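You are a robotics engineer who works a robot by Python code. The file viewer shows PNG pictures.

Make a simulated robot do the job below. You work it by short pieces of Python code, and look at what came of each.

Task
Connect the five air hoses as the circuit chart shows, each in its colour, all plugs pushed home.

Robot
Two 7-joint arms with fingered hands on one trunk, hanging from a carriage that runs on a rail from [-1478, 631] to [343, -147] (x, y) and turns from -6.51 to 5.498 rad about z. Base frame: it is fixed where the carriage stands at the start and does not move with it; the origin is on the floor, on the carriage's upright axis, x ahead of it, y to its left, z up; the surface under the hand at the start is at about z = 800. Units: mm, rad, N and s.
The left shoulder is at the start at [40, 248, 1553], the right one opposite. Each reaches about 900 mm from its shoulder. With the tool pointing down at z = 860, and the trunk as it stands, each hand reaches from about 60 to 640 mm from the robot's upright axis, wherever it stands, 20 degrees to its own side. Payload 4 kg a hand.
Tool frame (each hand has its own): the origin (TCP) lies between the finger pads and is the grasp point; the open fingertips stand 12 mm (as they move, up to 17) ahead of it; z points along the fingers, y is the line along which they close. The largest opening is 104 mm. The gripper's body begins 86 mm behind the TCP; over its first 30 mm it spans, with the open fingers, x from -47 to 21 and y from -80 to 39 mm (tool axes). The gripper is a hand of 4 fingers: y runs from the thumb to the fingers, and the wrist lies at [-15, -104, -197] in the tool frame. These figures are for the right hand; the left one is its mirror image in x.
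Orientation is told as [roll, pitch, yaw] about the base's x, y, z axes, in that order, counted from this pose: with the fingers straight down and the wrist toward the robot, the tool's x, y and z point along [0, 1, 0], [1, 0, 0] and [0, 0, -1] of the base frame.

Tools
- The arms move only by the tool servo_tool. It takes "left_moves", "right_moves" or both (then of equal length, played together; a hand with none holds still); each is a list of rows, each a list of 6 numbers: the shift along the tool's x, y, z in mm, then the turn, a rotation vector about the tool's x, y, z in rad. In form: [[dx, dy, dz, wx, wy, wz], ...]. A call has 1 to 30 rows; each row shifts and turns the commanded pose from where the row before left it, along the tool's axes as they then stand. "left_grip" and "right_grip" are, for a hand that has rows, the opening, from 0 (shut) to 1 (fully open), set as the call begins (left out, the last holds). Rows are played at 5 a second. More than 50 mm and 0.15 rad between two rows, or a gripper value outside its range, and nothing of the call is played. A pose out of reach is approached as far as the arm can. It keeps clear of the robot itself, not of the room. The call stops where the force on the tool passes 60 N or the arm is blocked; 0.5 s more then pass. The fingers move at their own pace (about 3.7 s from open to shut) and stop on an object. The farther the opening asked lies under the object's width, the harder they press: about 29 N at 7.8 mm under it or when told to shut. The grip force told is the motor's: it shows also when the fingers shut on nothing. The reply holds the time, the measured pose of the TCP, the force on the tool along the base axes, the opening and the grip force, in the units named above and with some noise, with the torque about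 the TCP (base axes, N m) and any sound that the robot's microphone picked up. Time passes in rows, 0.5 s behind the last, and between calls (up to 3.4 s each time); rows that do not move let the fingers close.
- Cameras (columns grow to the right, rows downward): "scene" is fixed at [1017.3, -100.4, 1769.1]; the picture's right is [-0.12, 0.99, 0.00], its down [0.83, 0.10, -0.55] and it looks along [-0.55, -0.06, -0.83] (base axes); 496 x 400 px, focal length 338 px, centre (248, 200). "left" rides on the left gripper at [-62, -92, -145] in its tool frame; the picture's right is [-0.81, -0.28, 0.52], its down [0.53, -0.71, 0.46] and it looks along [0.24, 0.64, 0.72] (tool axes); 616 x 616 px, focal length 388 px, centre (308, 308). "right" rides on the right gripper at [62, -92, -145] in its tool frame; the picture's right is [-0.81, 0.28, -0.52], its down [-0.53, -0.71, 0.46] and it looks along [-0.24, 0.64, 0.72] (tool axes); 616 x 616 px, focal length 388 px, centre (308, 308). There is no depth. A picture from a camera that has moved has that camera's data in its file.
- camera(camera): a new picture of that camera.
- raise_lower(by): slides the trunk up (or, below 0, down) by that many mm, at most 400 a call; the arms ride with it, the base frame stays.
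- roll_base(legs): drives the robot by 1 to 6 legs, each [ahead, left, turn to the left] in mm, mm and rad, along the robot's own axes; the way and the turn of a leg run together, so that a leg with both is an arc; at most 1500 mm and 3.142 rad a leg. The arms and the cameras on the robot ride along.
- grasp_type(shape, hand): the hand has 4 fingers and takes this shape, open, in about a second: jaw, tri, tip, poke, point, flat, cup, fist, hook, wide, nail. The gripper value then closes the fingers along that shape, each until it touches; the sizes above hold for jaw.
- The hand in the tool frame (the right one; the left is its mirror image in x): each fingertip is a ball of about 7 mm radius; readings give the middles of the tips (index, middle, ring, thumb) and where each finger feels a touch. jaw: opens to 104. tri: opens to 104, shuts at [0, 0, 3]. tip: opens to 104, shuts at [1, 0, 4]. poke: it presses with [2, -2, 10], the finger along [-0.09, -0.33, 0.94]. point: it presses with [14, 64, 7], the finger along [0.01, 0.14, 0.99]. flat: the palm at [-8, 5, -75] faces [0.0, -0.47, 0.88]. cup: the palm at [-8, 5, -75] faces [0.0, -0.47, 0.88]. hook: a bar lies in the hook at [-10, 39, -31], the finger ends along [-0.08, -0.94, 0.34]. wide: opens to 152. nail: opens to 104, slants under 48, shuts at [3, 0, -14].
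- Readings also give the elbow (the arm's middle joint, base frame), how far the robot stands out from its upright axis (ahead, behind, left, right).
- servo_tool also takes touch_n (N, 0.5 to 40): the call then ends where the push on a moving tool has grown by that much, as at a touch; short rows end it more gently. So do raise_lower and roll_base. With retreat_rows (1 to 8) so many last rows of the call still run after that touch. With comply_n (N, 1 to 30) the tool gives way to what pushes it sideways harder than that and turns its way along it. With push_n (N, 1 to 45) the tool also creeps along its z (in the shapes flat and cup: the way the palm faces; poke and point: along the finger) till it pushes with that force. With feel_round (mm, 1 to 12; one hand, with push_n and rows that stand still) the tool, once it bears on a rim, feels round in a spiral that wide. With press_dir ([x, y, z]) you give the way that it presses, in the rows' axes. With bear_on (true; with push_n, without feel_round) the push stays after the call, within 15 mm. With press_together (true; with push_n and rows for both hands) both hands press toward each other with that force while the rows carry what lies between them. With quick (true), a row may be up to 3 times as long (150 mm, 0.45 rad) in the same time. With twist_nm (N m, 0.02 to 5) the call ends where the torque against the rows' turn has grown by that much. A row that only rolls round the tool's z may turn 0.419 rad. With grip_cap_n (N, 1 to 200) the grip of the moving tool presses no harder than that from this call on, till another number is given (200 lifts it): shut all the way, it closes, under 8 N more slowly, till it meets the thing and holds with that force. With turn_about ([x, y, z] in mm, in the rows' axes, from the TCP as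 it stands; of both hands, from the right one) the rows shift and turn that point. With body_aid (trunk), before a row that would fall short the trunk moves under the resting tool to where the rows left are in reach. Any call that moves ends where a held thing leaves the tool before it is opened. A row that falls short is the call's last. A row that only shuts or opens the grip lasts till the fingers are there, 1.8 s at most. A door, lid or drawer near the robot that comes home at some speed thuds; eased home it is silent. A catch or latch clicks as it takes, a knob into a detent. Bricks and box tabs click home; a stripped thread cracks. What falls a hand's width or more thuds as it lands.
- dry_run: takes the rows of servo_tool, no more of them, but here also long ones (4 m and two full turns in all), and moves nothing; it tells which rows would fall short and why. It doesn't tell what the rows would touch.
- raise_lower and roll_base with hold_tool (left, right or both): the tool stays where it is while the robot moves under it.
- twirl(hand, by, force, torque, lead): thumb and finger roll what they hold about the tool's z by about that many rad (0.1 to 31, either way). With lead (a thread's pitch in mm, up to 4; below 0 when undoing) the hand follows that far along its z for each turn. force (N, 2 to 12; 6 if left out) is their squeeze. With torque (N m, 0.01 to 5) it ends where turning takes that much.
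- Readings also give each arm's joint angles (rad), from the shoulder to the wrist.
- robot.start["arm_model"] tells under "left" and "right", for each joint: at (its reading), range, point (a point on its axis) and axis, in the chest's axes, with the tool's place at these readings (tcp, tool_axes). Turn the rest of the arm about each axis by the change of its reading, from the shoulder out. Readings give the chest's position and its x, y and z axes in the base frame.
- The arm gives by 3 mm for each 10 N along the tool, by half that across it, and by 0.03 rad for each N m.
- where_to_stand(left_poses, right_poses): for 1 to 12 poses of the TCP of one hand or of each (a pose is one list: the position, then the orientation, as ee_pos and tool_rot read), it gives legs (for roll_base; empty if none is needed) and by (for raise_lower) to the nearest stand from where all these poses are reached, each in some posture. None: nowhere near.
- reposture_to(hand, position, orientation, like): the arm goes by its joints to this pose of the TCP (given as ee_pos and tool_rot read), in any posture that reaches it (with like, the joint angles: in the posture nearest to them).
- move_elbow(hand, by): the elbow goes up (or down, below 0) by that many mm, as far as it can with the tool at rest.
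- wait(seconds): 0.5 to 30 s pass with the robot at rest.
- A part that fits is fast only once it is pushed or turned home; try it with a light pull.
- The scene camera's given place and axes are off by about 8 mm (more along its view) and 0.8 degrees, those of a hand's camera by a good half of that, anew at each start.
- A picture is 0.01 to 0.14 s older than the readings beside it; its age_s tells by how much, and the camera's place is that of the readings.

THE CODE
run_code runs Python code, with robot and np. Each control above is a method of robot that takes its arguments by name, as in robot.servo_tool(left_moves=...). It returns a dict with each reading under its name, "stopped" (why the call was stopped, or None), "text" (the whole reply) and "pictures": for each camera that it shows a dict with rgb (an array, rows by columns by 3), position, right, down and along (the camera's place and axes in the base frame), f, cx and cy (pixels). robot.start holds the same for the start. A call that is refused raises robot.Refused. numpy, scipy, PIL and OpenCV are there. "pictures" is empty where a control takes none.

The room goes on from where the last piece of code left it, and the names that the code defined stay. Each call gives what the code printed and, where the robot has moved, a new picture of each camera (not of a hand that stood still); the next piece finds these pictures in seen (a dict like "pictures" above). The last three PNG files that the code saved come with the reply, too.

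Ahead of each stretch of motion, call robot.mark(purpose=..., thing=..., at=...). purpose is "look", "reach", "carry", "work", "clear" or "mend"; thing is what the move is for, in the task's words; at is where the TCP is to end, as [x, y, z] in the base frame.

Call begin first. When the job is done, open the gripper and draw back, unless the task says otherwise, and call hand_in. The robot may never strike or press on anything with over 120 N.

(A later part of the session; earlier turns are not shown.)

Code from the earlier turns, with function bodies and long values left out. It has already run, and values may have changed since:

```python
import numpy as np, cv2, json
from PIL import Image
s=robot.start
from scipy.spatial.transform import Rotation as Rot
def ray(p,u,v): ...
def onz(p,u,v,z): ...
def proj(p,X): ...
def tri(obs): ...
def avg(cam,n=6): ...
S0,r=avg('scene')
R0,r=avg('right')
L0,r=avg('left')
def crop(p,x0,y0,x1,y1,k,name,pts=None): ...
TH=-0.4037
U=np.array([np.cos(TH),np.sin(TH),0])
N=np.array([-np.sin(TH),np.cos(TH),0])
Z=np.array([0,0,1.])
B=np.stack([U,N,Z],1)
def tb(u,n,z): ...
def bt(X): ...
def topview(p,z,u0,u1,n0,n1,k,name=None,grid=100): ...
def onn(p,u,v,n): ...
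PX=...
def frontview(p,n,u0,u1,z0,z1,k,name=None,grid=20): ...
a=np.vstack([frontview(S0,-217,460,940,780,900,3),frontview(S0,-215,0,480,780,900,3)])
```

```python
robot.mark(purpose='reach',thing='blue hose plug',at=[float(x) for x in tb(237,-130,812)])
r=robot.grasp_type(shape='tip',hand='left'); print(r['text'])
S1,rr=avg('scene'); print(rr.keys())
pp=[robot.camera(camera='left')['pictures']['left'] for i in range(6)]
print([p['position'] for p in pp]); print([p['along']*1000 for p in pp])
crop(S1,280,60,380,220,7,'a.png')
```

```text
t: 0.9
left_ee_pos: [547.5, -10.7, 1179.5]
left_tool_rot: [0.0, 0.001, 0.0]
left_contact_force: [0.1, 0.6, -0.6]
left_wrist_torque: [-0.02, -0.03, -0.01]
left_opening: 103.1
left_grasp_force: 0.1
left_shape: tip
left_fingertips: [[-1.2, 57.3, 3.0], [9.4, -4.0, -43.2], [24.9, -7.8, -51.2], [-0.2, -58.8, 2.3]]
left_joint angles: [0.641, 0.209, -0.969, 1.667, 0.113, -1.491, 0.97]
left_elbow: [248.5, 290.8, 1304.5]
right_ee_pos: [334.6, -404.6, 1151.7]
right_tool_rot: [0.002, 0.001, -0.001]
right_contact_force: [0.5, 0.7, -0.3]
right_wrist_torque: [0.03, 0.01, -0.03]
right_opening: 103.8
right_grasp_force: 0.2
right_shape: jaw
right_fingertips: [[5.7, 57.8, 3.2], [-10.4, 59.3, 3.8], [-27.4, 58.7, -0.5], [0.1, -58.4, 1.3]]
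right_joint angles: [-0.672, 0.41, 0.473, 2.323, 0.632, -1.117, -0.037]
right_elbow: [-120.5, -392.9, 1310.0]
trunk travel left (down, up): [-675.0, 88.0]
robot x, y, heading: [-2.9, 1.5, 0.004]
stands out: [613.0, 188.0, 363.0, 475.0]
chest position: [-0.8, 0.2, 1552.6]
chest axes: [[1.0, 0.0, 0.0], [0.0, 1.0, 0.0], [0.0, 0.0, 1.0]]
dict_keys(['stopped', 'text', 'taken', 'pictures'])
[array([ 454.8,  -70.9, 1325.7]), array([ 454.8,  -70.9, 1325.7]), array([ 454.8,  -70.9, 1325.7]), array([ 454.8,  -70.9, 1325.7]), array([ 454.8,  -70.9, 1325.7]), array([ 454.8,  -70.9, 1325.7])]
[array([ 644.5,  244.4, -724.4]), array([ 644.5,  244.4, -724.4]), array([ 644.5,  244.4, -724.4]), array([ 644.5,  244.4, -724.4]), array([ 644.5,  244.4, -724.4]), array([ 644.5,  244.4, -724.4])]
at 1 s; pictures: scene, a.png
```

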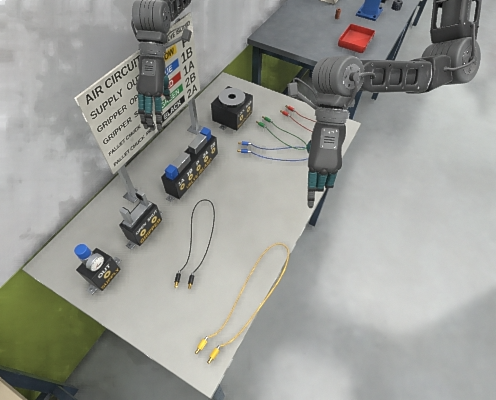

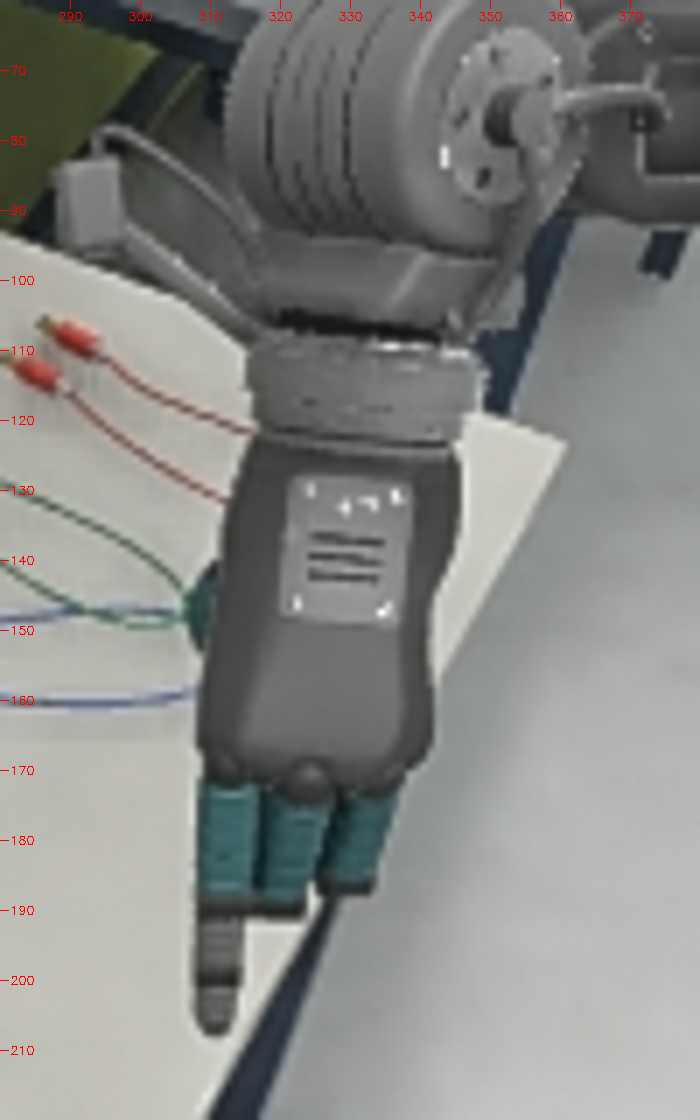

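```python
from scipy.optimize import least_squares
AM=s['arm_model']
def rod(a,t):
    a=np.asarray(a,float);a=a/np.linalg.norm(a);K=np.array([[0,-a[2],a[1]],[a[2],0,-a[0]],[-a[1],a[0],0]])
    return np.eye(3)+np.sin(t)*K+(1-np.cos(t))*K@K
def fk(side,q):
    m=AM[side];R=np.eye(3);t=np.zeros(3);pts=[]
    for i in range(7):
        p=np.array(m['point'][i]);pts.append(R@p+t)
        Ri=rod(m['axis'][i],q[i]-m['at'][i]);t=t+R@(p-Ri@p);R=R@Ri
    return R@np.array(m['tcp'])+t,R@np.array(m['tool_axes']).T,pts
R00=np.array([[0,1,0],[1,0,0],[0,0,-1.]]).T
def rpy2R(r): return Rot.from_euler('xyz',r).as_matrix()@R00
def R2rpy(R): return Rot.from_matrix(R@R00.T).as_euler('xyz')
def Rz(a): return rod([0,0,1],a)
def Rtool(psi,tilt,lean=0):
    # psi: nose direction relative to -N (deg, ccw); tilt: fingers lean toward the nose (deg)
    return Rz(TH+np.radians(psi))@rod([1,0,0],-np.radians(tilt))@R00@rod([1,0,0],np.radians(lean))
print(B.T@Rtool(0,35))
def ik(side,P,R,uc,hd,zc,q0=None,w=0.3):
    C=tb(uc,0,zc);Rc=Rz(hd);Pl=Rc.T@(P-C);Rl=Rc.T@R
    rg=np.array(AM[side]['range']);q0=np.array(AM[side]['at'] if q0 is None else q0)
    qn=np.array([0.2,0.5,-0.3 if side=='left' else 0.3,1.5,0,-0.5,0])
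    def f(q):
        p,Rr,_=fk(side,q);return np.r_[p-Pl,200*Rot.from_matrix(Rr@Rl.T).as_rotvec(),w*(q-qn)]
    o=least_squares(f,np.clip(q0,rg[:,0]+.06,rg[:,1]-.06),bounds=(rg[:,0]+.05,rg[:,1]-.05))
    p,Rr,pts=fk(side,o.x)
    return o.x,np.linalg.norm(o.fun[:6]),bt(Rc@pts[3]+C)
KP=dict(blue=(237,-130,812,22),B1=(459,-205,843,0),OPEN=(710,-205,843,0),OUT=(867,-205,843,0),green=(80,-140,812,-10),FREE=(63,-205,843,0),B2=(318,-205,843,0),red=(-25,-88,812,-5),black=(770,-50,812,112),yellow=(885,155,812,90))
for hd,zc,uc in [(0,1400,150),(0,1400,-200),(0,1400,370),(-0.8,1400,150),(-0.8,1400,-250),(-0.8,1400,300)]:
    print('hd',hd,'z',zc,'u',uc)
    for k,(u,n,z,psi) in KP.items():
        q,e,el=ik('left',tb(u,n,z),Rtool(psi,40),uc,hd,zc)
        if e<3: print('  ',k,q,el.round())
```

```text
[[-0.    1.    0.  ]
 [ 0.82 -0.   -0.57]
 [-0.57  0.   -0.82]]
hd 0 z 1400 u 150
   blue [-0.48  0.25 -1.29  1.53 -1.41 -0.68  2.31] [ -60.  238. 1111.]
   B1 [-0.35 -0.35 -0.76  1.26 -0.02 -0.42  0.33] [  66.   91. 1113.]
   green [-0.88  0.33 -0.91  1.63  0.15 -0.01  0.15] [-156.  229. 1186.]
   FREE [-0.52  0.34 -1.58  1.51 -1.48 -0.67  2.21] [ -86.  254. 1125.]
   B2 [-0.72 -0.19 -0.79  1.52 -0.05 -0.31  0.21] [ -54.   94. 1149.]
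   red [-0.34  0.62 -1.83  1.55 -1.65 -0.76  2.55] [ -69.  356. 1138.]
hd 0 z 1400 u -200
   blue [ 0.04 -0.35 -0.85  0.91 -0.76 -0.37  1.62] [-178.  134. 1105.]
   green [-0.21 -0.09 -0.86  1.35  0.43 -0.5   0.12] [-284.  179. 1082.]
   FREE [-0.49 -0.31 -0.77  1.37 -0.02 -0.4   0.26] [-328.   87. 1122.]
   red [-0.46  0.18 -0.85  1.65  0.34 -0.39  0.23] [-390.  227. 1101.]
hd 0 z 1400 u 370
   blue [-0.48  0.36 -1.77  1.31 -1.62 -1.14  2.75] [ 136.  264. 1125.]
   B1 [-0.88 -0.09 -0.79  1.58 -0.03 -0.19  0.14] [ 115.  104. 1179.]
   OPEN [-0.21 -0.35 -0.81  1.17 -0.03 -0.43  0.47] [ 322.  105. 1105.]
   green [-1.08  0.36 -0.9   1.22  0.08  0.53  0.09] [  28.  224. 1236.]
   FREE [-0.59  0.22 -2.03  0.97 -1.68 -1.15  2.7 ] [ 116.  208. 1140.]
   B2 [-0.57  0.31 -1.45  1.54 -1.44 -0.56  2.09] [ 127.  243. 1130.]
   red [-0.58  0.36 -2.15  0.82 -1.78 -1.25  2.94] [ 104.  254. 1147.]
   yellow [ 0.31 -0.33 -0.75  0.72 -1.03 -1.1   2.69] [ 462.  174. 1121.]
hd -0.8 z 1400 u 150
   blue [-0.46  0.11 -1.24  1.44 -1.39 -1.25  2.73] [ 161.  270. 1103.]
   B1 [-0.54 -0.35 -0.33  1.64 -0.47 -0.32  0.92] [ 117.  152. 1126.]
   OPEN [ 0.14 -0.25 -0.04  1.18  0.07 -0.46  0.55] [ 320.  109. 1094.]
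   green [-0.44  0.16 -1.5   1.36 -1.47 -1.05  2.6 ] [ 165.  287. 1105.]
   FREE [-0.45 -0.09 -1.55  1.17 -1.43 -1.25  2.64] [ 133.  213. 1111.]
   B2 [-0.56 -0.01 -0.83  1.64 -1.26 -0.62  2.05] [ 130.  251. 1114.]
   red [-0.53  0.03 -1.71  1.03 -1.53 -1.33  2.87] [ 121.  259. 1121.]
   yellow [ 0.53  0.13 -0.27  0.6  -0.76 -1.09  2.76] [ 471.  172. 1137.]
hd -0.8 z 1400 u -250
   blue [-0.21 -0.35 -0.04  1.42 -0.77 -0.36  1.43] [-190.  122. 1096.]
   green [-0.47 -0.09 -0.29  1.65  0.22 -0.36  0.41] [-242.  224. 1099.]
   FREE [-0.53 -0.35 -0.33  1.64 -0.46 -0.32  0.91] [-281.  151. 1125.]
   B2 [ 0.17 -0.24 -0.04  1.15  0.08 -0.45  0.55] [ -72.  109. 1095.]
   red [-0.81 -0.12 -0.29  1.78  0.22 -0.15  0.33] [-332.  251. 1157.]
hd -0.8 z 1400 u 300
   B1 [-0.54  0.02 -0.88  1.64 -1.26 -0.66  2.1 ] [ 288.  256. 1111.]
   OPEN [-0.29 -0.35 -0.18  1.53 -0.16 -0.41  0.66] [ 335.  128. 1101.]
   OUT [ 0.16 -0.24 -0.04  1.16  0.08 -0.45  0.55] [ 477.  109. 1095.]
   green [-0.53 -0.19 -1.78  0.74 -1.5  -1.3   2.9 ] [ 247.  193. 1133.]
   B2 [-0.44  0.05 -1.33  1.45 -1.38 -1.05  2.45] [ 307.  253. 1102.]
   yellow [-0.03 -0.04 -0.03  1.33 -1.   -1.2   2.57] [ 447.  192. 1075.]
at 1 s; pictures: none, as the robot has not moved
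```

```python
def planeline(p,uv):
    o,d=ray(p,*uv);o=bt(o);d=bt(d);return o[1:],d[1:]
for a,b in [((670/3,212/3),(573,152)),((10/3,855/3),(573,152)),((735/3,148/3),(590,128))]:
    o1,d1=planeline(S0,a);o2,d2=planeline(R0,b)
    t=np.linalg.solve(np.stack([d1,-d2],1),o2-o1);print('wall',o1+t[0]*d1)
crop(R0,500,40,616,230,6,'a.png')
for hd,zc in [(-1.15,1450),(-1.15,1350),(-1.4,1450),(-1.4,1350)]:
    print('hd',hd,'z',zc)
    q=None
    for du in [50,150,250,350,450,550,650]:
        q,e,el=ik('left',tb(du,-205,843),Rtool(0,40),0,hd,zc,q0=[-.3,0,-.5,1.5,-.8,-.6,1.4])
        print('  ',du,q,round(e),el.round())
    for k,uc in [('black',250),('black',370),('yellow',250),('yellow',370),('red',-200),('blue',0)]:
        u,n,z,psi=KP[k];q,e,el=ik('left',tb(u,n,z),Rtool(psi,40),uc,hd,zc,q0=[-.3,0,-.5,1.5,-.8,-.6,1.4]);print('  ',k,uc,q,round(e),el.round())
```

```text
wall [-491.27  764.97]
wall [-451.08  843.94]
wall [-577.59  652.2 ]
hd -1.15 z 1450
   50 [-0.36  0.01 -1.2   1.31 -1.35 -1.18  2.71] 0 [ 104.  206. 1142.]
   150 [-0.4   0.11 -0.96  1.5  -1.31 -0.97  2.56] 0 [ 124.  238. 1144.]
   250 [-0.48  0.05 -0.6   1.59 -1.26 -0.65  2.32] 0 [ 102.  241. 1151.]
   350 [-0.49 -0.35 -0.03  1.59 -0.61 -0.2   1.23] 0 [  36.  151. 1167.]
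   450 [-0.27 -0.35  0.19  1.5   0.06 -0.29  0.52] 0 [  88.  112. 1146.]
   550 [-0.05 -0.17  0.23  1.32  0.17 -0.35  0.54] 0 [ 176.  109. 1128.]
   650 [ 0.2   0.04  0.17  1.01  0.35 -0.32  0.54] 0 [ 279.  105. 1138.]
   black 250 [ 0.23 -0.35  0.38  0.98 -1.24 -1.49  2.95] 29 [ 452.   14. 1156.]
   black 370 [-0.09 -0.35  0.02  1.27 -1.06 -1.66  2.95] 47 [ 496.   70. 1144.]
   yellow 250 [-0.1   0.06  0.28  1.22 -0.92 -1.11  2.71] 0 [ 466.  177. 1125.]
   yellow 370 [-0.37 -0.12  0.25  1.49 -1.05 -1.13  2.78] 0 [ 481.  192. 1138.]
   red -200 [-0.49  0.41 -0.96  1.59 -1.38 -0.87  2.78] 0 [ -25.  321. 1171.]
   blue 0 [-0.43  0.14 -0.83  1.46 -1.29 -1.12  2.82] 0 [ 129.  252. 1147.]
hd -1.15 z 1350
   50 [-0.5   0.06 -1.18  1.68 -1.36 -1.23  2.42] 0 [  86.  249. 1059.]
   150 [-0.59  0.1  -0.9   1.86 -1.27 -0.98  2.24] 0 [  84.  274. 1069.]
   250 [-0.83 -0.35 -0.36  1.95 -1.04 -0.38  1.57] 0 [ -33.  203. 1125.]
   350 [-0.62 -0.35 -0.16  1.95 -0.47 -0.45  1.06] 0 [   7.  173. 1086.]
   450 [-0.38 -0.35  0.07  1.87 -0.12 -0.55  0.71] 0 [  62.  131. 1055.]
   550 [-0.13 -0.2   0.18  1.69  0.04 -0.63  0.67] 0 [ 149.  119. 1030.]
   650 [ 0.1  -0.    0.2   1.43  0.19 -0.63  0.68] 0 [ 248.  117. 1030.]
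   black 250 [ 0.13 -0.25  0.03  1.27 -1.07 -1.83  2.95] 0 [ 447.   50. 1042.]
   black 370 [-0.15 -0.35 -0.13  1.52 -1.14 -1.89  2.95] 15 [ 478.   81. 1046.]
   yellow 250 [-0.13 -0.15  0.48  1.64 -0.97 -1.14  2.33] 0 [ 413.  140. 1026.]
   yellow 370 [-0.43 -0.35  0.38  1.89 -1.08 -1.11  2.43] 0 [ 425.  150. 1057.]
   red -200 [-0.77  0.41 -0.77  1.98 -1.33 -0.8   2.44] 0 [ -74.  369. 1115.]
   blue 0 [-0.62  0.15 -0.76  1.85 -1.29 -1.14  2.53] 0 [  93.  291. 1073.]
hd -1.4 z 1450
   50 [-0.38 -0.01 -1.12  1.33 -1.33 -1.3   2.81] 0 [ 147.  175. 1144.]
   150 [-0.45  0.13 -0.89  1.54 -1.3  -1.11  2.68] 0 [ 179.  215. 1149.]
   250 [-0.54  0.14 -0.58  1.66 -1.26 -0.83  2.53] 0 [ 177.  238. 1159.]
   350 [-0.59 -0.35  0.08  1.69 -0.92 -0.21  1.68] 0 [  60.  162. 1179.]
   450 [-0.38 -0.35  0.34  1.63  0.07 -0.26  0.64] 0 [  97.  119. 1153.]
   550 [-0.2  -0.16  0.42  1.49  0.24 -0.34  0.57] 0 [ 176.  110. 1129.]
   650 [-0.03  0.09  0.38  1.24  0.39 -0.35  0.6 ] 0 [ 274.  108. 1127.]
   black 250 [ 0.16 -0.35  0.63  1.16 -1.25 -1.47  2.95] 18 [ 441.  -12. 1147.]
   black 370 [-0.16 -0.35  0.23  1.41 -1.01 -1.68  2.95] 46 [ 502.   60. 1142.]
   yellow 250 [-0.23 -0.05  0.63  1.35 -0.93 -1.02  2.67] 0 [ 455.  146. 1128.]
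   yellow 370 [-0.46 -0.27  0.53  1.58 -1.04 -1.03  2.79] 0 [ 478.  161. 1154.]
   red -200 [-0.55  0.41 -0.95  1.58 -1.37 -1.06  2.93] 0 [  39.  282. 1179.]
   blue 0 [-0.51  0.15 -0.74  1.51 -1.27 -1.23  2.93] 0 [ 177.  233. 1157.]
hd -1.4 z 1350
   50 [-0.51  0.05 -1.12  1.7  -1.36 -1.37  2.54] 0 [ 140.  218. 1059.]
   150 [-0.61  0.14 -0.86  1.9  -1.3  -1.14  2.41] 0 [ 157.  256. 1073.]
   250 [-0.83 -0.15 -0.38  2.02 -1.23 -0.61  2.05] 0 [  61.  250. 1115.]
   350 [-0.73 -0.35 -0.04  2.06 -0.61 -0.42  1.33] 0 [  37.  192. 1104.]
   450 [-0.5  -0.35  0.23  2.   -0.1  -0.51  0.84] 0 [  76.  146. 1066.]
   550 [-0.27 -0.22  0.4   1.85  0.12 -0.62  0.68] 0 [ 150.  119. 1035.]
   650 [-0.1   0.03  0.44  1.62  0.26 -0.65  0.7 ] 0 [ 247.  117. 1025.]
   black 250 [-0.02 -0.23  0.25  1.5  -1.05 -1.83  2.91] 0 [ 439.   45. 1032.]
   black 370 [-0.25 -0.35  0.06  1.69 -1.09 -1.91  2.95] 16 [ 483.   80. 1047.]
   yellow 250 [-0.16 -0.28  0.86  1.75 -0.94 -1.02  2.25] 0 [ 405.   90. 1033.]
   yellow 370 [-0.58 -0.35  0.52  1.97 -0.94 -1.15  2.54] 0 [ 439.  172. 1076.]
   red -200 [-0.77  0.47 -0.84  1.97 -1.36 -1.07  2.67] 0 [  29.  333. 1121.]
   blue 0 [-0.7   0.16 -0.69  1.9  -1.3  -1.27  2.68] 0 [ 155.  279. 1087.]
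at 1 s; pictures: a.png
```

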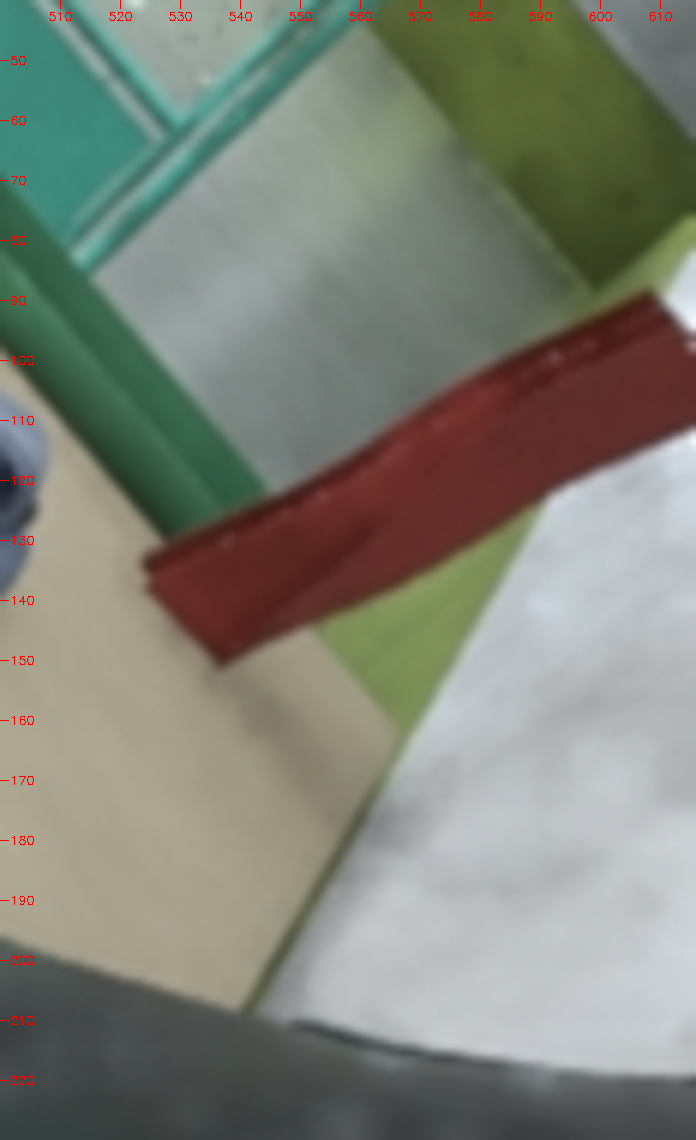

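```python
def ikm(side,P,R,uc,hd,zc,q0):
    # IK that maximises the margin to the joint limits
    C=tb(uc,0,zc);Rc=Rz(hd);Pl=Rc.T@(P-C);Rl=Rc.T@R
    rg=np.array(AM[side]['range'])
    def f(q):
        p,Rr,_=fk(side,q);m=np.minimum(q-rg[:,0],rg[:,1]-q)
        return np.r_[p-Pl,200*Rot.from_matrix(Rr@Rl.T).as_rotvec(),2*np.exp(-m/0.3)]
    o=least_squares(f,np.clip(q0,rg[:,0]+.06,rg[:,1]-.06),bounds=(rg[:,0],rg[:,1]),max_nfev=60)
    p,Rr,pts=fk(side,o.x)
    return o.x,np.linalg.norm(o.fun[:6]),bt(Rc@pts[3]+C),np.min(np.minimum(o.x-rg[:,0],rg[:,1]-o.x))
for tilt in [25,35]:
  for hd in [-1.3,-1.6,-1.97]:
    for zc in [1350,1300]:
      for uc in [100,200]:
        q,e,el,m=ikm('left',tb(770,-50,812),Rtool(112,tilt),uc,hd,zc,[0,0,.3,1.5,-1,-1.6,2.6])
        print(tilt,hd,zc,uc,q,round(e),el.round(),round(m,2))
for hd,zc in [(-1.6,1330),(-1.97,1330)]:
    print(hd,zc)
    for du in [50,150,250,350,450,550,650,750]:
        q,e,el,m=ikm('left',tb(du,-205,843),Rtool(0,35),0,hd,zc,q0=[-.3,0,-.5,1.5,-.8,-.6,1.4])
        print('  ',du,q,round(e),el.round(),round(m,2))
```

```text
25 -1.3 1350 100 [ 0.5  -0.1   0.6   1.   -1.07 -1.66  2.6 ] 0 [ 418.  -24. 1077.] 0.3
25 -1.3 1350 200 [ 0.21 -0.21  0.37  1.36 -0.96 -1.82  2.63] 0 [ 434.   15. 1043.] 0.19
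25 -1.3 1300 100 [ 0.49 -0.15  0.6   1.19 -1.12 -1.74  2.47] 0 [ 404.  -31. 1026.] 0.25
25 -1.3 1300 200 [ 0.21 -0.26  0.39  1.52 -1.05 -1.88  2.5 ] 0 [421.   4. 997.] 0.12
25 -1.6 1350 100 [ 0.36 -0.08  0.97  1.31 -1.1  -1.61  2.43] 0 [ 392.  -70. 1052.] 0.32
25 -1.6 1350 200 [ 0.07 -0.21  0.69  1.6  -0.92 -1.8   2.55] 0 [ 418.   -6. 1031.] 0.19
25 -1.6 1300 100 [ 0.4  -0.13  0.99  1.47 -1.16 -1.67  2.31] 0 [ 381.  -85. 1007.] 0.27
25 -1.6 1300 200 [ 0.1  -0.26  0.72  1.75 -1.01 -1.85  2.41] 0 [406. -21. 985.] 0.14
25 -1.97 1350 100 [ 0.39 -0.02  1.58  1.48 -1.16 -1.43  2.23] 0 [ 373. -162. 1049.] 0.38
25 -1.97 1350 200 [-0.05 -0.23  1.13  1.76 -0.79 -1.75  2.47] 0 [ 401.  -37. 1028.] 0.17
25 -1.97 1300 100 [ 0.61 -0.02  1.73  1.63 -1.35 -1.33  2.06] 0 [ 372. -221. 1031.] 0.38
25 -1.97 1300 200 [ 0.06 -0.29  1.23  1.91 -0.92 -1.77  2.3 ] 0 [385. -70. 982.] 0.12
35 -1.3 1350 100 [ 0.45 -0.12  0.55  0.99 -1.16 -1.61  2.76] 0 [ 404.  -20. 1070.] 0.24
35 -1.3 1350 200 [ 0.17 -0.22  0.31  1.33 -1.05 -1.77  2.79] 0 [ 424.   21. 1041.] 0.19
35 -1.3 1300 100 [ 0.41 -0.14  0.49  1.19 -1.14 -1.71  2.64] 0 [ 392.  -16. 1015.] 0.26
35 -1.3 1300 200 [ 0.15 -0.24  0.3   1.5  -1.1  -1.85  2.67] 0 [413.  20. 991.] 0.16
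35 -1.6 1350 100 [ 0.28 -0.09  0.86  1.31 -1.12 -1.58  2.63] 0 [ 380.  -51. 1043.] 0.31
35 -1.6 1350 200 [ 0.02 -0.21  0.61  1.58 -0.99 -1.75  2.73] 0 [ 410.    7. 1029.] 0.19
35 -1.6 1300 100 [ 0.27 -0.12  0.84  1.47 -1.14 -1.67  2.51] 0 [371. -53. 993.] 0.28
35 -1.6 1300 200 [ 0.02 -0.24  0.6   1.74 -1.05 -1.83  2.61] 0 [401.   3. 981.] 0.16
35 -1.97 1350 100 [ 0.22 -0.07  1.39  1.49 -1.1  -1.45  2.48] 0 [ 356. -116. 1034.] 0.33
35 -1.97 1350 200 [-0.13 -0.24  1.    1.75 -0.84 -1.72  2.69] 0 [ 397.  -12. 1029.] 0.16
35 -1.97 1300 100 [ 0.33 -0.11  1.47  1.65 -1.19 -1.45  2.32] 0 [ 344. -148.  993.] 0.29
35 -1.97 1300 200 [-0.12 -0.26  1.02  1.9  -0.88 -1.8   2.57] 0 [389. -15. 980.] 0.14
-1.6 1330
   50 [-0.54  0.01 -1.06  1.8  -1.32 -1.53  2.48] 0 [ 169.  190. 1044.] 0.42
   150 [-0.57  0.22 -0.91  2.02 -1.18 -1.44  2.4 ] 0 [ 231.  216. 1048.] 0.49
   250 [-0.62  0.37 -0.67  2.16 -1.   -1.3   2.34] 0 [ 279.  240. 1065.] 0.35
   350 [-0.64  0.54 -0.44  2.21 -0.75 -1.18  2.32] 0 [ 337.  249. 1086.] 0.3
   450 [-0.68  0.61 -0.16  2.16 -0.51 -1.    2.22] 0 [ 362.  256. 1103.] 0.35
   550 [-0.61  0.36  0.2   2.02 -0.18 -0.76  1.68] 0 [ 304.  236. 1066.] 0.49
   650 [-0.46  0.43  0.34  1.8   0.12 -0.69  1.41] 0 [ 342.  202. 1057.] 0.69
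   750 [-0.35  0.75  0.23  1.5   0.33 -0.55  1.49] 0 [ 438.  185. 1102.] 0.8
-1.97 1330
   50 [-0.66 -0.04 -0.89  1.86 -1.37 -1.62  2.63] 0 [ 210.  144. 1063.] 0.36
   150 [-0.75  0.18 -0.75  2.09 -1.23 -1.54  2.61] 0 [ 287.  165. 1078.] 0.39
   250 [-0.83  0.44 -0.57  2.24 -1.02 -1.47  2.66] 0 [ 372.  166. 1109.] 0.28
   350 [-0.99  0.64 -0.29  2.29 -0.82 -1.32  2.75] 0 [ 435.  168. 1161.] 0.16
   450 [-1.01 -0.11  0.35  2.24 -0.5  -0.61  1.9 ] 0 [ 221.  220. 1134.] 0.14
   550 [-0.86 -0.07  0.64  2.1  -0.02 -0.57  1.47] 0 [ 244.  191. 1099.] 0.29
   650 [-0.69  0.06  0.86  1.88  0.37 -0.59  1.09] 0 [ 289.  152. 1069.] 0.46
   750 [-0.61  0.29  0.94  1.58  0.62 -0.57  0.91] 0 [ 365.  121. 1071.] 0.54
at 1 s; pictures: none, as the robot has not moved
```

```python
from scipy.interpolate import CubicSpline, PchipInterpolator
from scipy.spatial.transform import Slerp
LAST=r
def pose(side='left',r=None):
    r=r or LAST
    return np.array(r[side+'_ee_pos'],float),rpy2R(r[side+'_tool_rot'])
def fkpose(side='left',r=None):
    r=r or LAST
    p,R,_=fk(side,r[side+'_joint angles']);Rc=np.array(r['chest axes']).T
    return np.array(r['chest position'])+Rc@p,Rc@R
def path(ways,v=35.,w=0.11,ease=True,nmin=2):
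    # ways: list of (P,R); smooth curve through them; returns poses per row
    P=np.array([x[0] for x in ways]);Rs=Rot.from_matrix([x[1] for x in ways])
    d=[max(np.linalg.norm(P[i+1]-P[i])/v,(Rs[i].inv()*Rs[i+1]).magnitude()/w,1e-3) for i in range(len(P)-1)]
    t=np.r_[0,np.cumsum(d)];f=PchipInterpolator(t,P);sl=Slerp(t,Rs)
    n=max(nmin,int(np.ceil(t[-1]+(2 if ease else 0))))
    while True:
        sp=np.ones(n)
        if ease:
            k=np.arange(n);sp=np.minimum(1,np.minimum((k+1)/3,(n-k)/3))
        tt=np.clip(np.r_[0,np.cumsum(sp)]/sp.sum()*t[-1],0,t[-1])
        PP=f(tt);RR=sl(tt)
        if np.linalg.norm(np.diff(PP,axis=0),axis=1).max()<49 and (RR[:-1].inv()*RR[1:]).magnitude().max()<0.147: break
        n+=1
    return [(PP[i],RR[i].as_matrix()) for i in range(n+1)]
def rows_of(ps):
    return [[float(x) for x in np.r_[a[1].T@(b[0]-a[0]),Rot.from_matrix(a[1].T@b[1]).as_rotvec()]] for a,b in zip(ps[:-1],ps[1:])]
for tgt,pitch in [((60,-330,1160),0),((100,-300,1160),0),((100,-300,1130),0.3),((130,-280,1160),0)]:
    rw=rows_of(path([pose('right'),(np.array(tgt,float),rpy2R([0,pitch,0]))]))
    d=robot.dry_run(right_moves=rw);print(tgt,len(rw),d['text'])
print(d.keys())
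print(fkpose())
```

```text
(60, -330, 1160) 11 right hand would fall short: row 5, 6, 7, 8, 9, 10, 11 (row 5: joint 4 at its end (1 is at the shoulder); short by 35.0 mm and 0.0 rad; the last pose is in reach with the trunk moved by 50.0 mm; with body_aid the robot looks for a place from which the rows are in reach)
right fingertips at the last pose, as now bent (base frame): [[117.0, -324.0, 1157.0], [118.0, -341.0, 1156.0], [118.0, -358.0, 1160.0], [0.0, -330.0, 1157.0]]
(100, -300, 1160) 10 right hand would fall short: row 4, 5, 6, 7, 8, 9, 10 (row 4: joint 4 at its end (1 is at the shoulder); short by 12.0 mm and 0.0 rad; the last pose is in reach with the trunk moved by -500.0 mm; with body_aid the robot looks for a place from which the rows are in reach)
right fingertips at the last pose, as now bent (base frame): [[157.0, -294.0, 1156.0], [158.0, -311.0, 1155.0], [158.0, -328.0, 1159.0], [40.0, -300.0, 1157.0]]
(100, -300, 1130) 10 right hand would fall short: row 5, 6, 7, 8, 9, 10 (row 5: joint 4 at its end (1 is at the shoulder); short by 29.0 mm and 0.035 rad; the last pose is in reach with the trunk moved by -500.0 mm; with body_aid the robot looks for a place from which the rows are in reach)
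right fingertips at the last pose, as now bent (base frame): [[153.0, -295.0, 1109.0], [154.0, -312.0, 1108.0], [155.0, -328.0, 1112.0], [42.0, -300.0, 1145.0]]
(130, -280, 1160) 9 right hand would fall short: row 4, 5, 6, 7, 8, 9 (row 4: joint 4 at its end (1 is at the shoulder); short by 23.0 mm and 0.0 rad; the last pose is in reach with the trunk moved by -500.0 mm; with body_aid the robot looks for a place from which the rows are in reach)
right fingertips at the last pose, as now bent (base frame): [[187.0, -274.0, 1156.0], [188.0, -291.0, 1155.0], [188.0, -308.0, 1159.0], [70.0, -281.0, 1157.0]]
dict_keys(['stopped', 'text', 'right hand would fall short', 'right fingertips at the last pose, as now bent (base frame)', 'pictures'])
(array([ 545.21,   -9.09, 1180.83]), array([[ 0.,  1.,  0.],
       [ 1., -0.,  0.],
       [ 0.,  0., -1.]]))
at 1 s; pictures: scene
```

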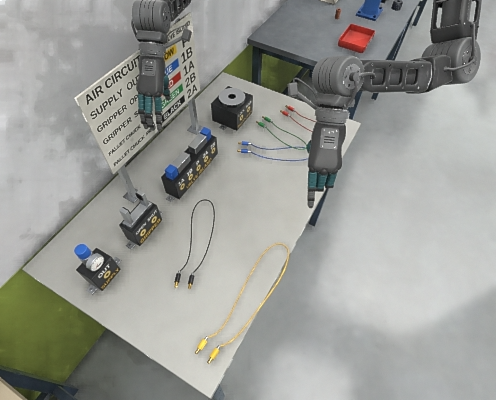

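```python
for mid,mp,tgt,pitch in [((270,-350,1130),-0.45,(110,-250,1150),-0.55),((270,-350,1130),-0.5,(130,-260,1160),-0.7)]:
    ps=path([pose('right'),(np.array(mid,float),rpy2R([0,mp,0])),(np.array(tgt,float),rpy2R([0,pitch,0]))])
    rw=rows_of(ps)
    d=robot.dry_run(right_moves=rw);print(tgt,len(rw),d['text'])
    q=AM['right']['at']
    for P,R in ps[::2]+ps[-1:]:
        q,e,el,m=ikm('right',P,R,0,0,1553,q);print(bt(P).round(),q,round(e),el.round(),round(m,2))
```

```text
(110, -250, 1150) 12 right hand would fall short: row 8, 9, 10, 11, 12 (row 8: the arm would meet the robot's body; short by 27.0 mm and 0.017 rad; another posture of the arm reaches the last pose; with body_aid the robot looks for a place from which the rows are in reach)
right fingertips at the last pose, as now bent (base frame): [[159.0, -245.0, 1177.0], [161.0, -262.0, 1177.0], [159.0, -279.0, 1180.0], [59.0, -251.0, 1117.0]]
[ 467. -241. 1152.] [-0.59  0.28  0.5   2.32  0.61 -1.2  -0.16] 0 [  37. -366. 1282.] 0.19
[ 452. -235. 1144.] [-0.68  0.16  0.5   2.35  0.62 -1.03 -0.26] 0 [  -4. -345. 1289.] 0.16
[ 415. -223. 1132.] [-0.88 -0.03  0.48  2.37  0.81 -0.67 -0.58] 0 [ -77. -308. 1324.] 0.14
[ 369. -212. 1130.] [-1.05 -0.19  0.44  2.37  1.29 -0.48 -1.15] 0 [-127. -273. 1368.] 0.1
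[ 310. -201. 1134.] [-1.15 -0.4   0.45  2.38  1.6  -0.62 -1.57] 8 [-156. -212. 1404.] 0.0
[ 239. -191. 1143.] [-1.15 -0.4   0.56  2.25  1.87 -0.9  -1.77] 60 [-156. -215. 1405.] 0.0
[ 199. -187. 1150.] [-1.15 -0.4   0.61  2.14  2.02 -1.08 -1.9 ] 85 [-156. -216. 1406.] 0.0
[ 199. -187. 1150.] [-1.15 -0.4   0.61  2.14  2.02 -1.08 -1.9 ] 85 [-156. -216. 1406.] 0.0
(130, -260, 1160) 12 right hand would fall short: row 8, 9, 10, 11, 12 (row 8: the arm would meet the robot's body; short by 12.0 mm and 0.017 rad; another posture of the arm reaches the last pose; with body_aid the robot looks for a place from which the rows are in reach)
right fingertips at the last pose, as now bent (base frame): [[175.0, -255.0, 1195.0], [176.0, -272.0, 1194.0], [173.0, -289.0, 1198.0], [85.0, -261.0, 1120.0]]
[ 467. -241. 1152.] [-0.59  0.28  0.5   2.32  0.61 -1.2  -0.16] 0 [  37. -366. 1282.] 0.19
[ 455. -236. 1143.] [-0.67  0.17  0.51  2.34  0.62 -1.04 -0.26] 0 [   0. -347. 1288.] 0.17
[ 423. -226. 1133.] [-0.85 -0.01  0.49  2.36  0.8  -0.69 -0.55] 0 [ -69. -313. 1319.] 0.15
[ 383. -215. 1130.] [-1.02 -0.16  0.45  2.33  1.38 -0.46 -1.22] 0 [-119. -280. 1359.] 0.14
[ 329. -204. 1135.] [-1.15 -0.34  0.42  2.34  1.81 -0.55 -1.75] 0 [-154. -230. 1401.] 0.0
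[ 260. -193. 1150.] [-1.15 -0.4   0.52  2.2   2.1  -0.88 -2.  ] 45 [-156. -214. 1405.] 0.0
[ 222. -188. 1160.] [-1.15 -0.4   0.56  2.08  2.24 -1.09 -2.13] 69 [-156. -215. 1405.] 0.0
[ 222. -188. 1160.] [-1.15 -0.4   0.56  2.08  2.24 -1.09 -2.13] 69 [-156. -215. 1405.] 0.0
at 1 s; pictures: scene
```

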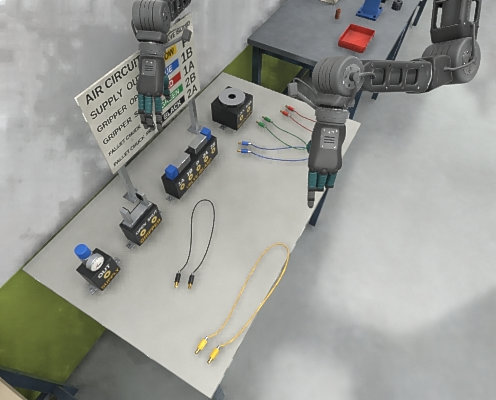

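```python
import itertools
from scipy.optimize import minimize
HB=np.array(list(itertools.product([-47,24],[-68,74],[-100,11]))+[[75,-92,-145]],float)
def armpts(q):
    p,R,pts=fk('right',q)
    return np.vstack([p+HB@R.T,pts[5],pts[3]])+[0,0,1553],np.r_[np.zeros(8),20,65,75]
q0=np.array(AM['right']['at']);rg=np.array(AM['right']['range'])
Rt=Rz(-1.6-TH)
def feats(q):
    X,rr=armpts(q);rad=np.hypot(X[:,0],X[:,1])+rr;T=X@Rt.T
    return rad,T[:,0]+rr,X[:,2]-rr
def cost(q):
    rad,u,z=feats(q);m=np.minimum(q-rg[:,0],rg[:,1]-q)
    lim=np.where(z<1290,360,420);lim[-1]=480
    return np.sum((q-q0)**2)+1e-2*(np.sum(np.maximum(0,rad-lim)**2)+np.sum(np.maximum(0,u+10)**2)+np.sum(np.maximum(0,1150-z)**2))+300*np.sum(np.maximum(0,0.15-m)**2)+300*max(0,0.05-q[1])**2
rng=np.random.default_rng(0)
for i in range(6):
    o=minimize(cost,q0+rng.normal(0,0.6,7)*(i>0),method='Powell',options=dict(maxfev=2500))
    p,R,pts=fk('right',o.x);rad,u,z=feats(o.x)
    print(round(o.fun,1),o.x,(p+[0,0,1553]).round(),R2rpy(R),rad.round(),u.max().round(),z.min().round())
```

```text
7.4 [-1.11  0.03  0.12  2.38  1.62 -0.75 -0.07] [ 233. -117. 1211.] [ 1.4   0.22 -0.23] [246. 186. 361. 321. 250. 197. 369. 334. 285. 366. 428.] 1.0 1148.0
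2.5 [-1.    0.38 -0.92  2.1   0.69 -1.75 -0.19] [-292.  -30. 1214.] [1.54 0.26 1.95] [181. 292. 229. 323. 184. 295. 242. 333. 160. 153. 480.] -10.0 1150.0
7.9 [ 2.07  0.04  0.08  2.32  0.63 -1.12 -0.04] [ -23. -156. 2062.] [-2.57 -0.47  3.04] [252. 203. 269. 199. 191. 141. 224. 150. 193. 342. 482.] -56.0 1659.0
7.9 [ 2.07  0.04  0.08  2.32  0.63 -1.12 -0.04] [ -23. -156. 2062.] [-2.57 -0.47  3.04] [252. 203. 270. 199. 191. 141. 224. 151. 193. 342. 482.] -56.0 1659.0
3.2 [-1.    0.38 -0.98  1.98  1.21 -1.86 -0.13] [-308.  -30. 1320.] [ 2.  -0.1  2. ] [225. 324. 287. 368. 195. 294. 261. 339. 150. 185. 479.] -16.0 1149.0
21.7 [-1.02  0.28  0.4   2.58  1.3  -1.4  -0.05] [ 149. -180. 1212.] [0.83 0.25 0.41] [330. 248. 360. 278. 283. 200. 323. 244. 301. 445. 481.] -43.0 1153.0
at 1 s; pictures: none, as the robot has not moved
```

```python
HD=-1.6;UC=-60.;TILT=30
def to_robot(P,R,uc,hd,dz): return Rz(-hd)@(P-tb(uc,0,0))+[0,0,dz],Rz(-hd)@R
Pl,Rl=to_robot(tb(235,-100,890),Rtool(22,TILT),UC,HD,200);print(Pl,R2rpy(Rl))
psl=path([pose('left'),(Pl,Rl)],w=0.125)
psr=path([pose('right'),(np.array([300,-310,1115.]),rpy2R([0,0,0.3])),(np.array([255,-185,1105.]),rpy2R([0,0,0.65]))],nmin=len(psl)-1)
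print(len(psl),len(psr))
d=robot.dry_run(left_moves=rows_of(psl),right_moves=rows_of(psr));print(d['text'])
q=AM['left']['at']
for P,R in psl[::3]+psl[-1:]:
    q,e,el,m=ikm('left',P,R,0,0,1553,q);print(bt(P).round(),q,round(e),el.round(),round(m,2))
q,e,el,m=ikm('right',*psr[-1],0,0,1553,q0);print(q,e,el,feats(q))
```

```text
[ 200.98  237.97 1090.  ] [-0.52  0.    1.58]
17 17
every row is in reach
left fingertips at the last pose, as now bent (base frame): [[201.0, 298.0, 1088.0], [170.0, 236.0, 1123.0], [152.0, 231.0, 1123.0], [201.0, 181.0, 1089.0]]
right fingertips at the last pose, as now bent (base frame): [[296.0, -146.0, 1101.0], [307.0, -159.0, 1100.0], [317.0, -172.0, 1104.0], [206.0, -221.0, 1102.0]]
[ 508.  205. 1180.] [ 0.86  0.31 -1.22  1.65  0.31 -1.44  1.18] 0 [ 138.  407. 1353.] 0.57
[ 448.  218. 1167.] [ 1.24  0.45 -1.77  1.87  0.47 -1.44  1.87] 0 [ 158.  462. 1449.] 0.57
[ 359.  238. 1148.] [ 1.25  0.52 -1.97  2.1   0.38 -1.67  2.41] 0 [ 140.  479. 1449.] 0.34
[ 270.  258. 1128.] [ 0.75  0.68 -1.71  2.24 -0.01 -1.95  2.53] 0 [  36.  481. 1352.] 0.05
[ 181.  278. 1109.] [-0.5   0.45 -0.75  2.31 -0.87 -1.67  2.15] 0 [-223.  307. 1277.] 0.21
[ 101.  296. 1092.] [-0.8   0.41 -0.61  2.33 -0.98 -1.59  2.48] 0 [-289.  270. 1322.] 0.19
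[  91.  298. 1090.] [-0.82  0.42 -0.6   2.33 -0.98 -1.59  2.53] 0 [-294.  272. 1327.] 0.19
[-0.7   0.87 -0.25  2.45  0.32 -0.82  0.17] 0.034560396411904254 [ 123.66 -482.58 1370.67] (array([349.38, 349.37, 385.71, 385.71, 278.57, 278.57, 322.97, 322.97, 246.62, 381.94, 573.17]), array([-161.42, -161.42,  -40.09,  -40.09, -124.54, -124.54,   -3.2 ,   -3.2 ,  -98.55, -111.02, -410.98]), array([1204.97, 1093.97, 1204.97, 1093.97, 1204.97, 1093.97, 1204.97, 1093.97, 1229.98, 1237.16, 1295.67]))
at 1 s; pictures: scene
```

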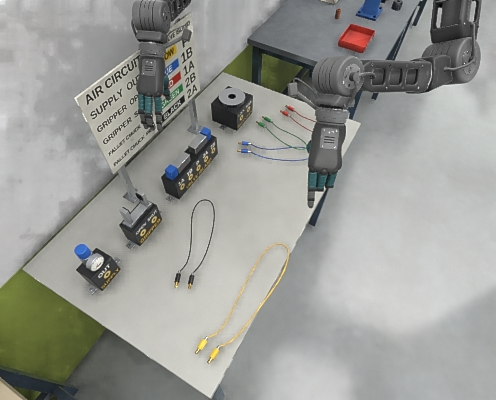

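```python
psr=path([pose('right'),(np.array([322,-285,1122.]),rpy2R([0,0,0.25])),(np.array([282,-141,1110.]),rpy2R([0,0,0.5]))],nmin=len(psl)-1)
d=robot.dry_run(left_moves=rows_of(psl),right_moves=rows_of(psr));print(d['text'])
def brief(r,side='left'):
    global LAST
    LAST=r
    P,R=pose(side,r)
    print('t',r['t'],'stop',r['stopped'],'| tcp',bt(P),'fk',bt(fkpose(side,r)[0]),'F',bt(r[side+'_contact_force']),'open',r[side+'_opening'],'gf',r[side+'_grasp_force'],'q',r[side+'_joint angles'],'chest',bt(r['chest position']))
    known=set(s.keys())
    for k in r:
        if k not in known: print('   ',k,r[k])
def mark(purpose,thing,P): robot.mark(purpose=purpose,thing=thing,at=[float(x) for x in P])
if 'every row is in reach' in d['text']:
    mark('reach','blue hose plug',tb(238,-131,812))
    r=robot.servo_tool(left_moves=rows_of(psl),right_moves=rows_of(psr),left_grip=0.3,right_grip=0.3);brief(r);print(r['text']);print(bt(r['right_elbow']))
```

```text
every row is in reach
left fingertips at the last pose, as now bent (base frame): [[201.0, 298.0, 1088.0], [170.0, 236.0, 1123.0], [152.0, 231.0, 1123.0], [201.0, 181.0, 1089.0]]
right fingertips at the last pose, as now bent (base frame): [[328.0, -108.0, 1106.0], [337.0, -123.0, 1105.0], [346.0, -138.0, 1109.0], [229.0, -170.0, 1107.0]]
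t 4.6 stop None | tcp [  88.7   301.48 1091.8 ] fk [  87.38  301.62 1091.83] F [-0.01 -0.22 -0.4 ] open 28.8 gf 0.0 q [-0.749, 0.541, -0.675, 2.339, -0.913, -1.677, 2.608] chest [  -0.81   -0.13 1552.7 ]
    left joints allow a turn about the tool's z of [3.142, -1.396]
    right joints allow a turn about the tool's z of [0.524, -4.887]
t: 4.6
left_ee_pos: [200.0, 242.4, 1091.8]
left_tool_rot: [-0.528, -0.001, 1.578]
left_contact_force: [-0.1, -0.2, -0.4]
left_wrist_torque: [0.03, 0.0, -0.01]
left_opening: 28.8
left_grasp_force: 0.0
left_shape: tip
left_fingertips: [[0.2, 22.6, 4.7], [8.9, -4.3, -47.7], [24.8, -7.7, -55.3], [0.7, -23.5, 3.0]]
left_joint angles: [-0.749, 0.541, -0.675, 2.339, -0.913, -1.677, 2.608]
left_elbow: [-136.6, 400.3, 1328.6]
right_ee_pos: [281.3, -140.8, 1108.3]
right_tool_rot: [-0.002, 0.001, 0.501]
right_contact_force: [0.2, 0.4, 0.0]
right_wrist_torque: [-0.04, 0.01, 0.0]
right_opening: 31.9
right_grasp_force: 0.1
right_shape: jaw
right_fingertips: [[6.2, 22.5, 3.5], [-11.0, 23.5, 3.7], [-27.8, 23.0, 0.1], [-0.2, -24.6, 3.9]]
right_joint angles: [-0.668, 0.293, -0.25, 2.424, 0.145, -1.066, -0.131]
right_elbow: [-129.7, -335.3, 1286.3]
left joints allow a turn about the tool's z of: [3.142, -1.396]
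right joints allow a turn about the tool's z of: [0.524, -4.887]
trunk travel left (down, up): [-675.0, 88.0]
robot x, y, heading: [-2.9, 1.5, 0.004]
stands out: [347.0, 216.0, 478.0, 402.0]
chest position: [-0.8, 0.2, 1552.7]
chest axes: [[1.0, 0.0, 0.0], [0.0, 1.0, 0.0], [0.0, 0.0, 1.0]]
[  12.44 -359.3  1286.3 ]
at 5 s; pictures: scene, right, left
```

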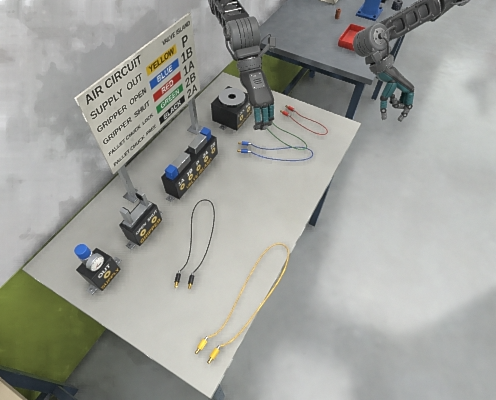

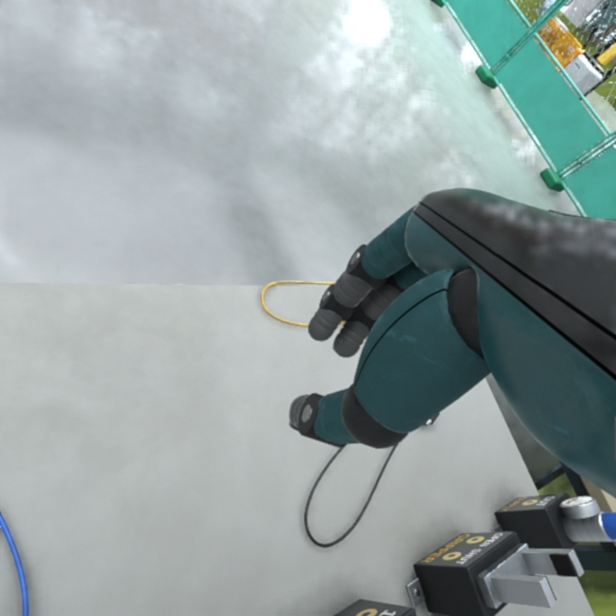

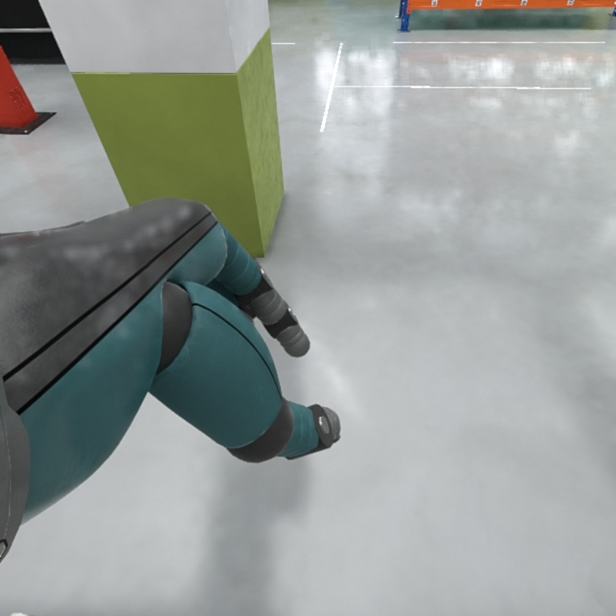

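```python
S2,_=avg('scene');R2,_=avg('right')
crop(S2,70,5,210,180,7,'a.png')
mark('reach','blue hose plug',tb(238,-131,812))
r=robot.roll_base(legs=[[UC*np.cos(TH),UC*np.sin(TH),0],[0,0,HD]]);brief(r);print(r['text'])
VIEWS=[]
def snap(tag,n=5):
    p,_=avg('left',n);p['tag']=tag;p['r']={k:v for k,v in LAST.items() if k!='pictures'};VIEWS.append(p);print('view',len(VIEWS)-1,tag);return p
V=snap('high over blue')
```

```text
t 9.4 stop None | tcp [ 236.   -105.47 1091.3 ] fk [ 236.29 -105.68 1089.6 ] F [ 0.14  0.17 -0.6 ] open 28.8 gf 0.1 q [-0.747, 0.539, -0.675, 2.335, -0.911, -1.677, 2.608] chest [ -59.52    0.35 1551.8 ]
t: 9.4
left_ee_pos: [175.6, -189.7, 1091.3]
left_tool_rot: [-0.527, -0.001, -0.055]
left_contact_force: [0.2, 0.1, -0.6]
left_wrist_torque: [0.03, -0.01, 0.02]
left_opening: 28.8
left_grasp_force: 0.1
left_shape: tip
left_fingertips: [[0.2, 22.6, 4.7], [8.9, -4.3, -47.7], [24.8, -7.7, -55.3], [0.7, -23.5, 3.0]]
left_joint angles: [-0.747, 0.539, -0.675, 2.335, -0.911, -1.677, 2.608]
left_elbow: [348.0, 141.0, 1325.5]
right_ee_pos: [-213.4, -248.0, 1108.6]
right_tool_rot: [-0.001, 0.001, -1.131]
right_contact_force: [0.6, -0.1, 0.1]
right_wrist_torque: [-0.01, 0.0, 0.02]
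right_opening: 31.9
right_grasp_force: 0.1
right_shape: jaw
right_fingertips: [[6.2, 22.5, 3.5], [-11.0, 23.5, 3.7], [-27.8, 23.0, 0.1], [-0.2, -24.6, 3.9]]
right_joint angles: [-0.67, 0.293, -0.248, 2.426, 0.147, -1.066, -0.129]
right_elbow: [-382.5, 170.8, 1286.3]
trunk travel left (down, up): [-675.0, 88.0]
robot x, y, heading: [-52.5, 20.1, -1.629]
stands out: [347.0, 216.0, 477.0, 402.0]
chest position: [-54.6, 23.7, 1551.8]
chest axes: [[-0.0596, -0.9982, 0.0], [0.9982, -0.0596, 0.0], [0.0, 0.0, 1.0]]
view 0 high over blue
at 9 s; pictures: scene, right, left, a.png
```

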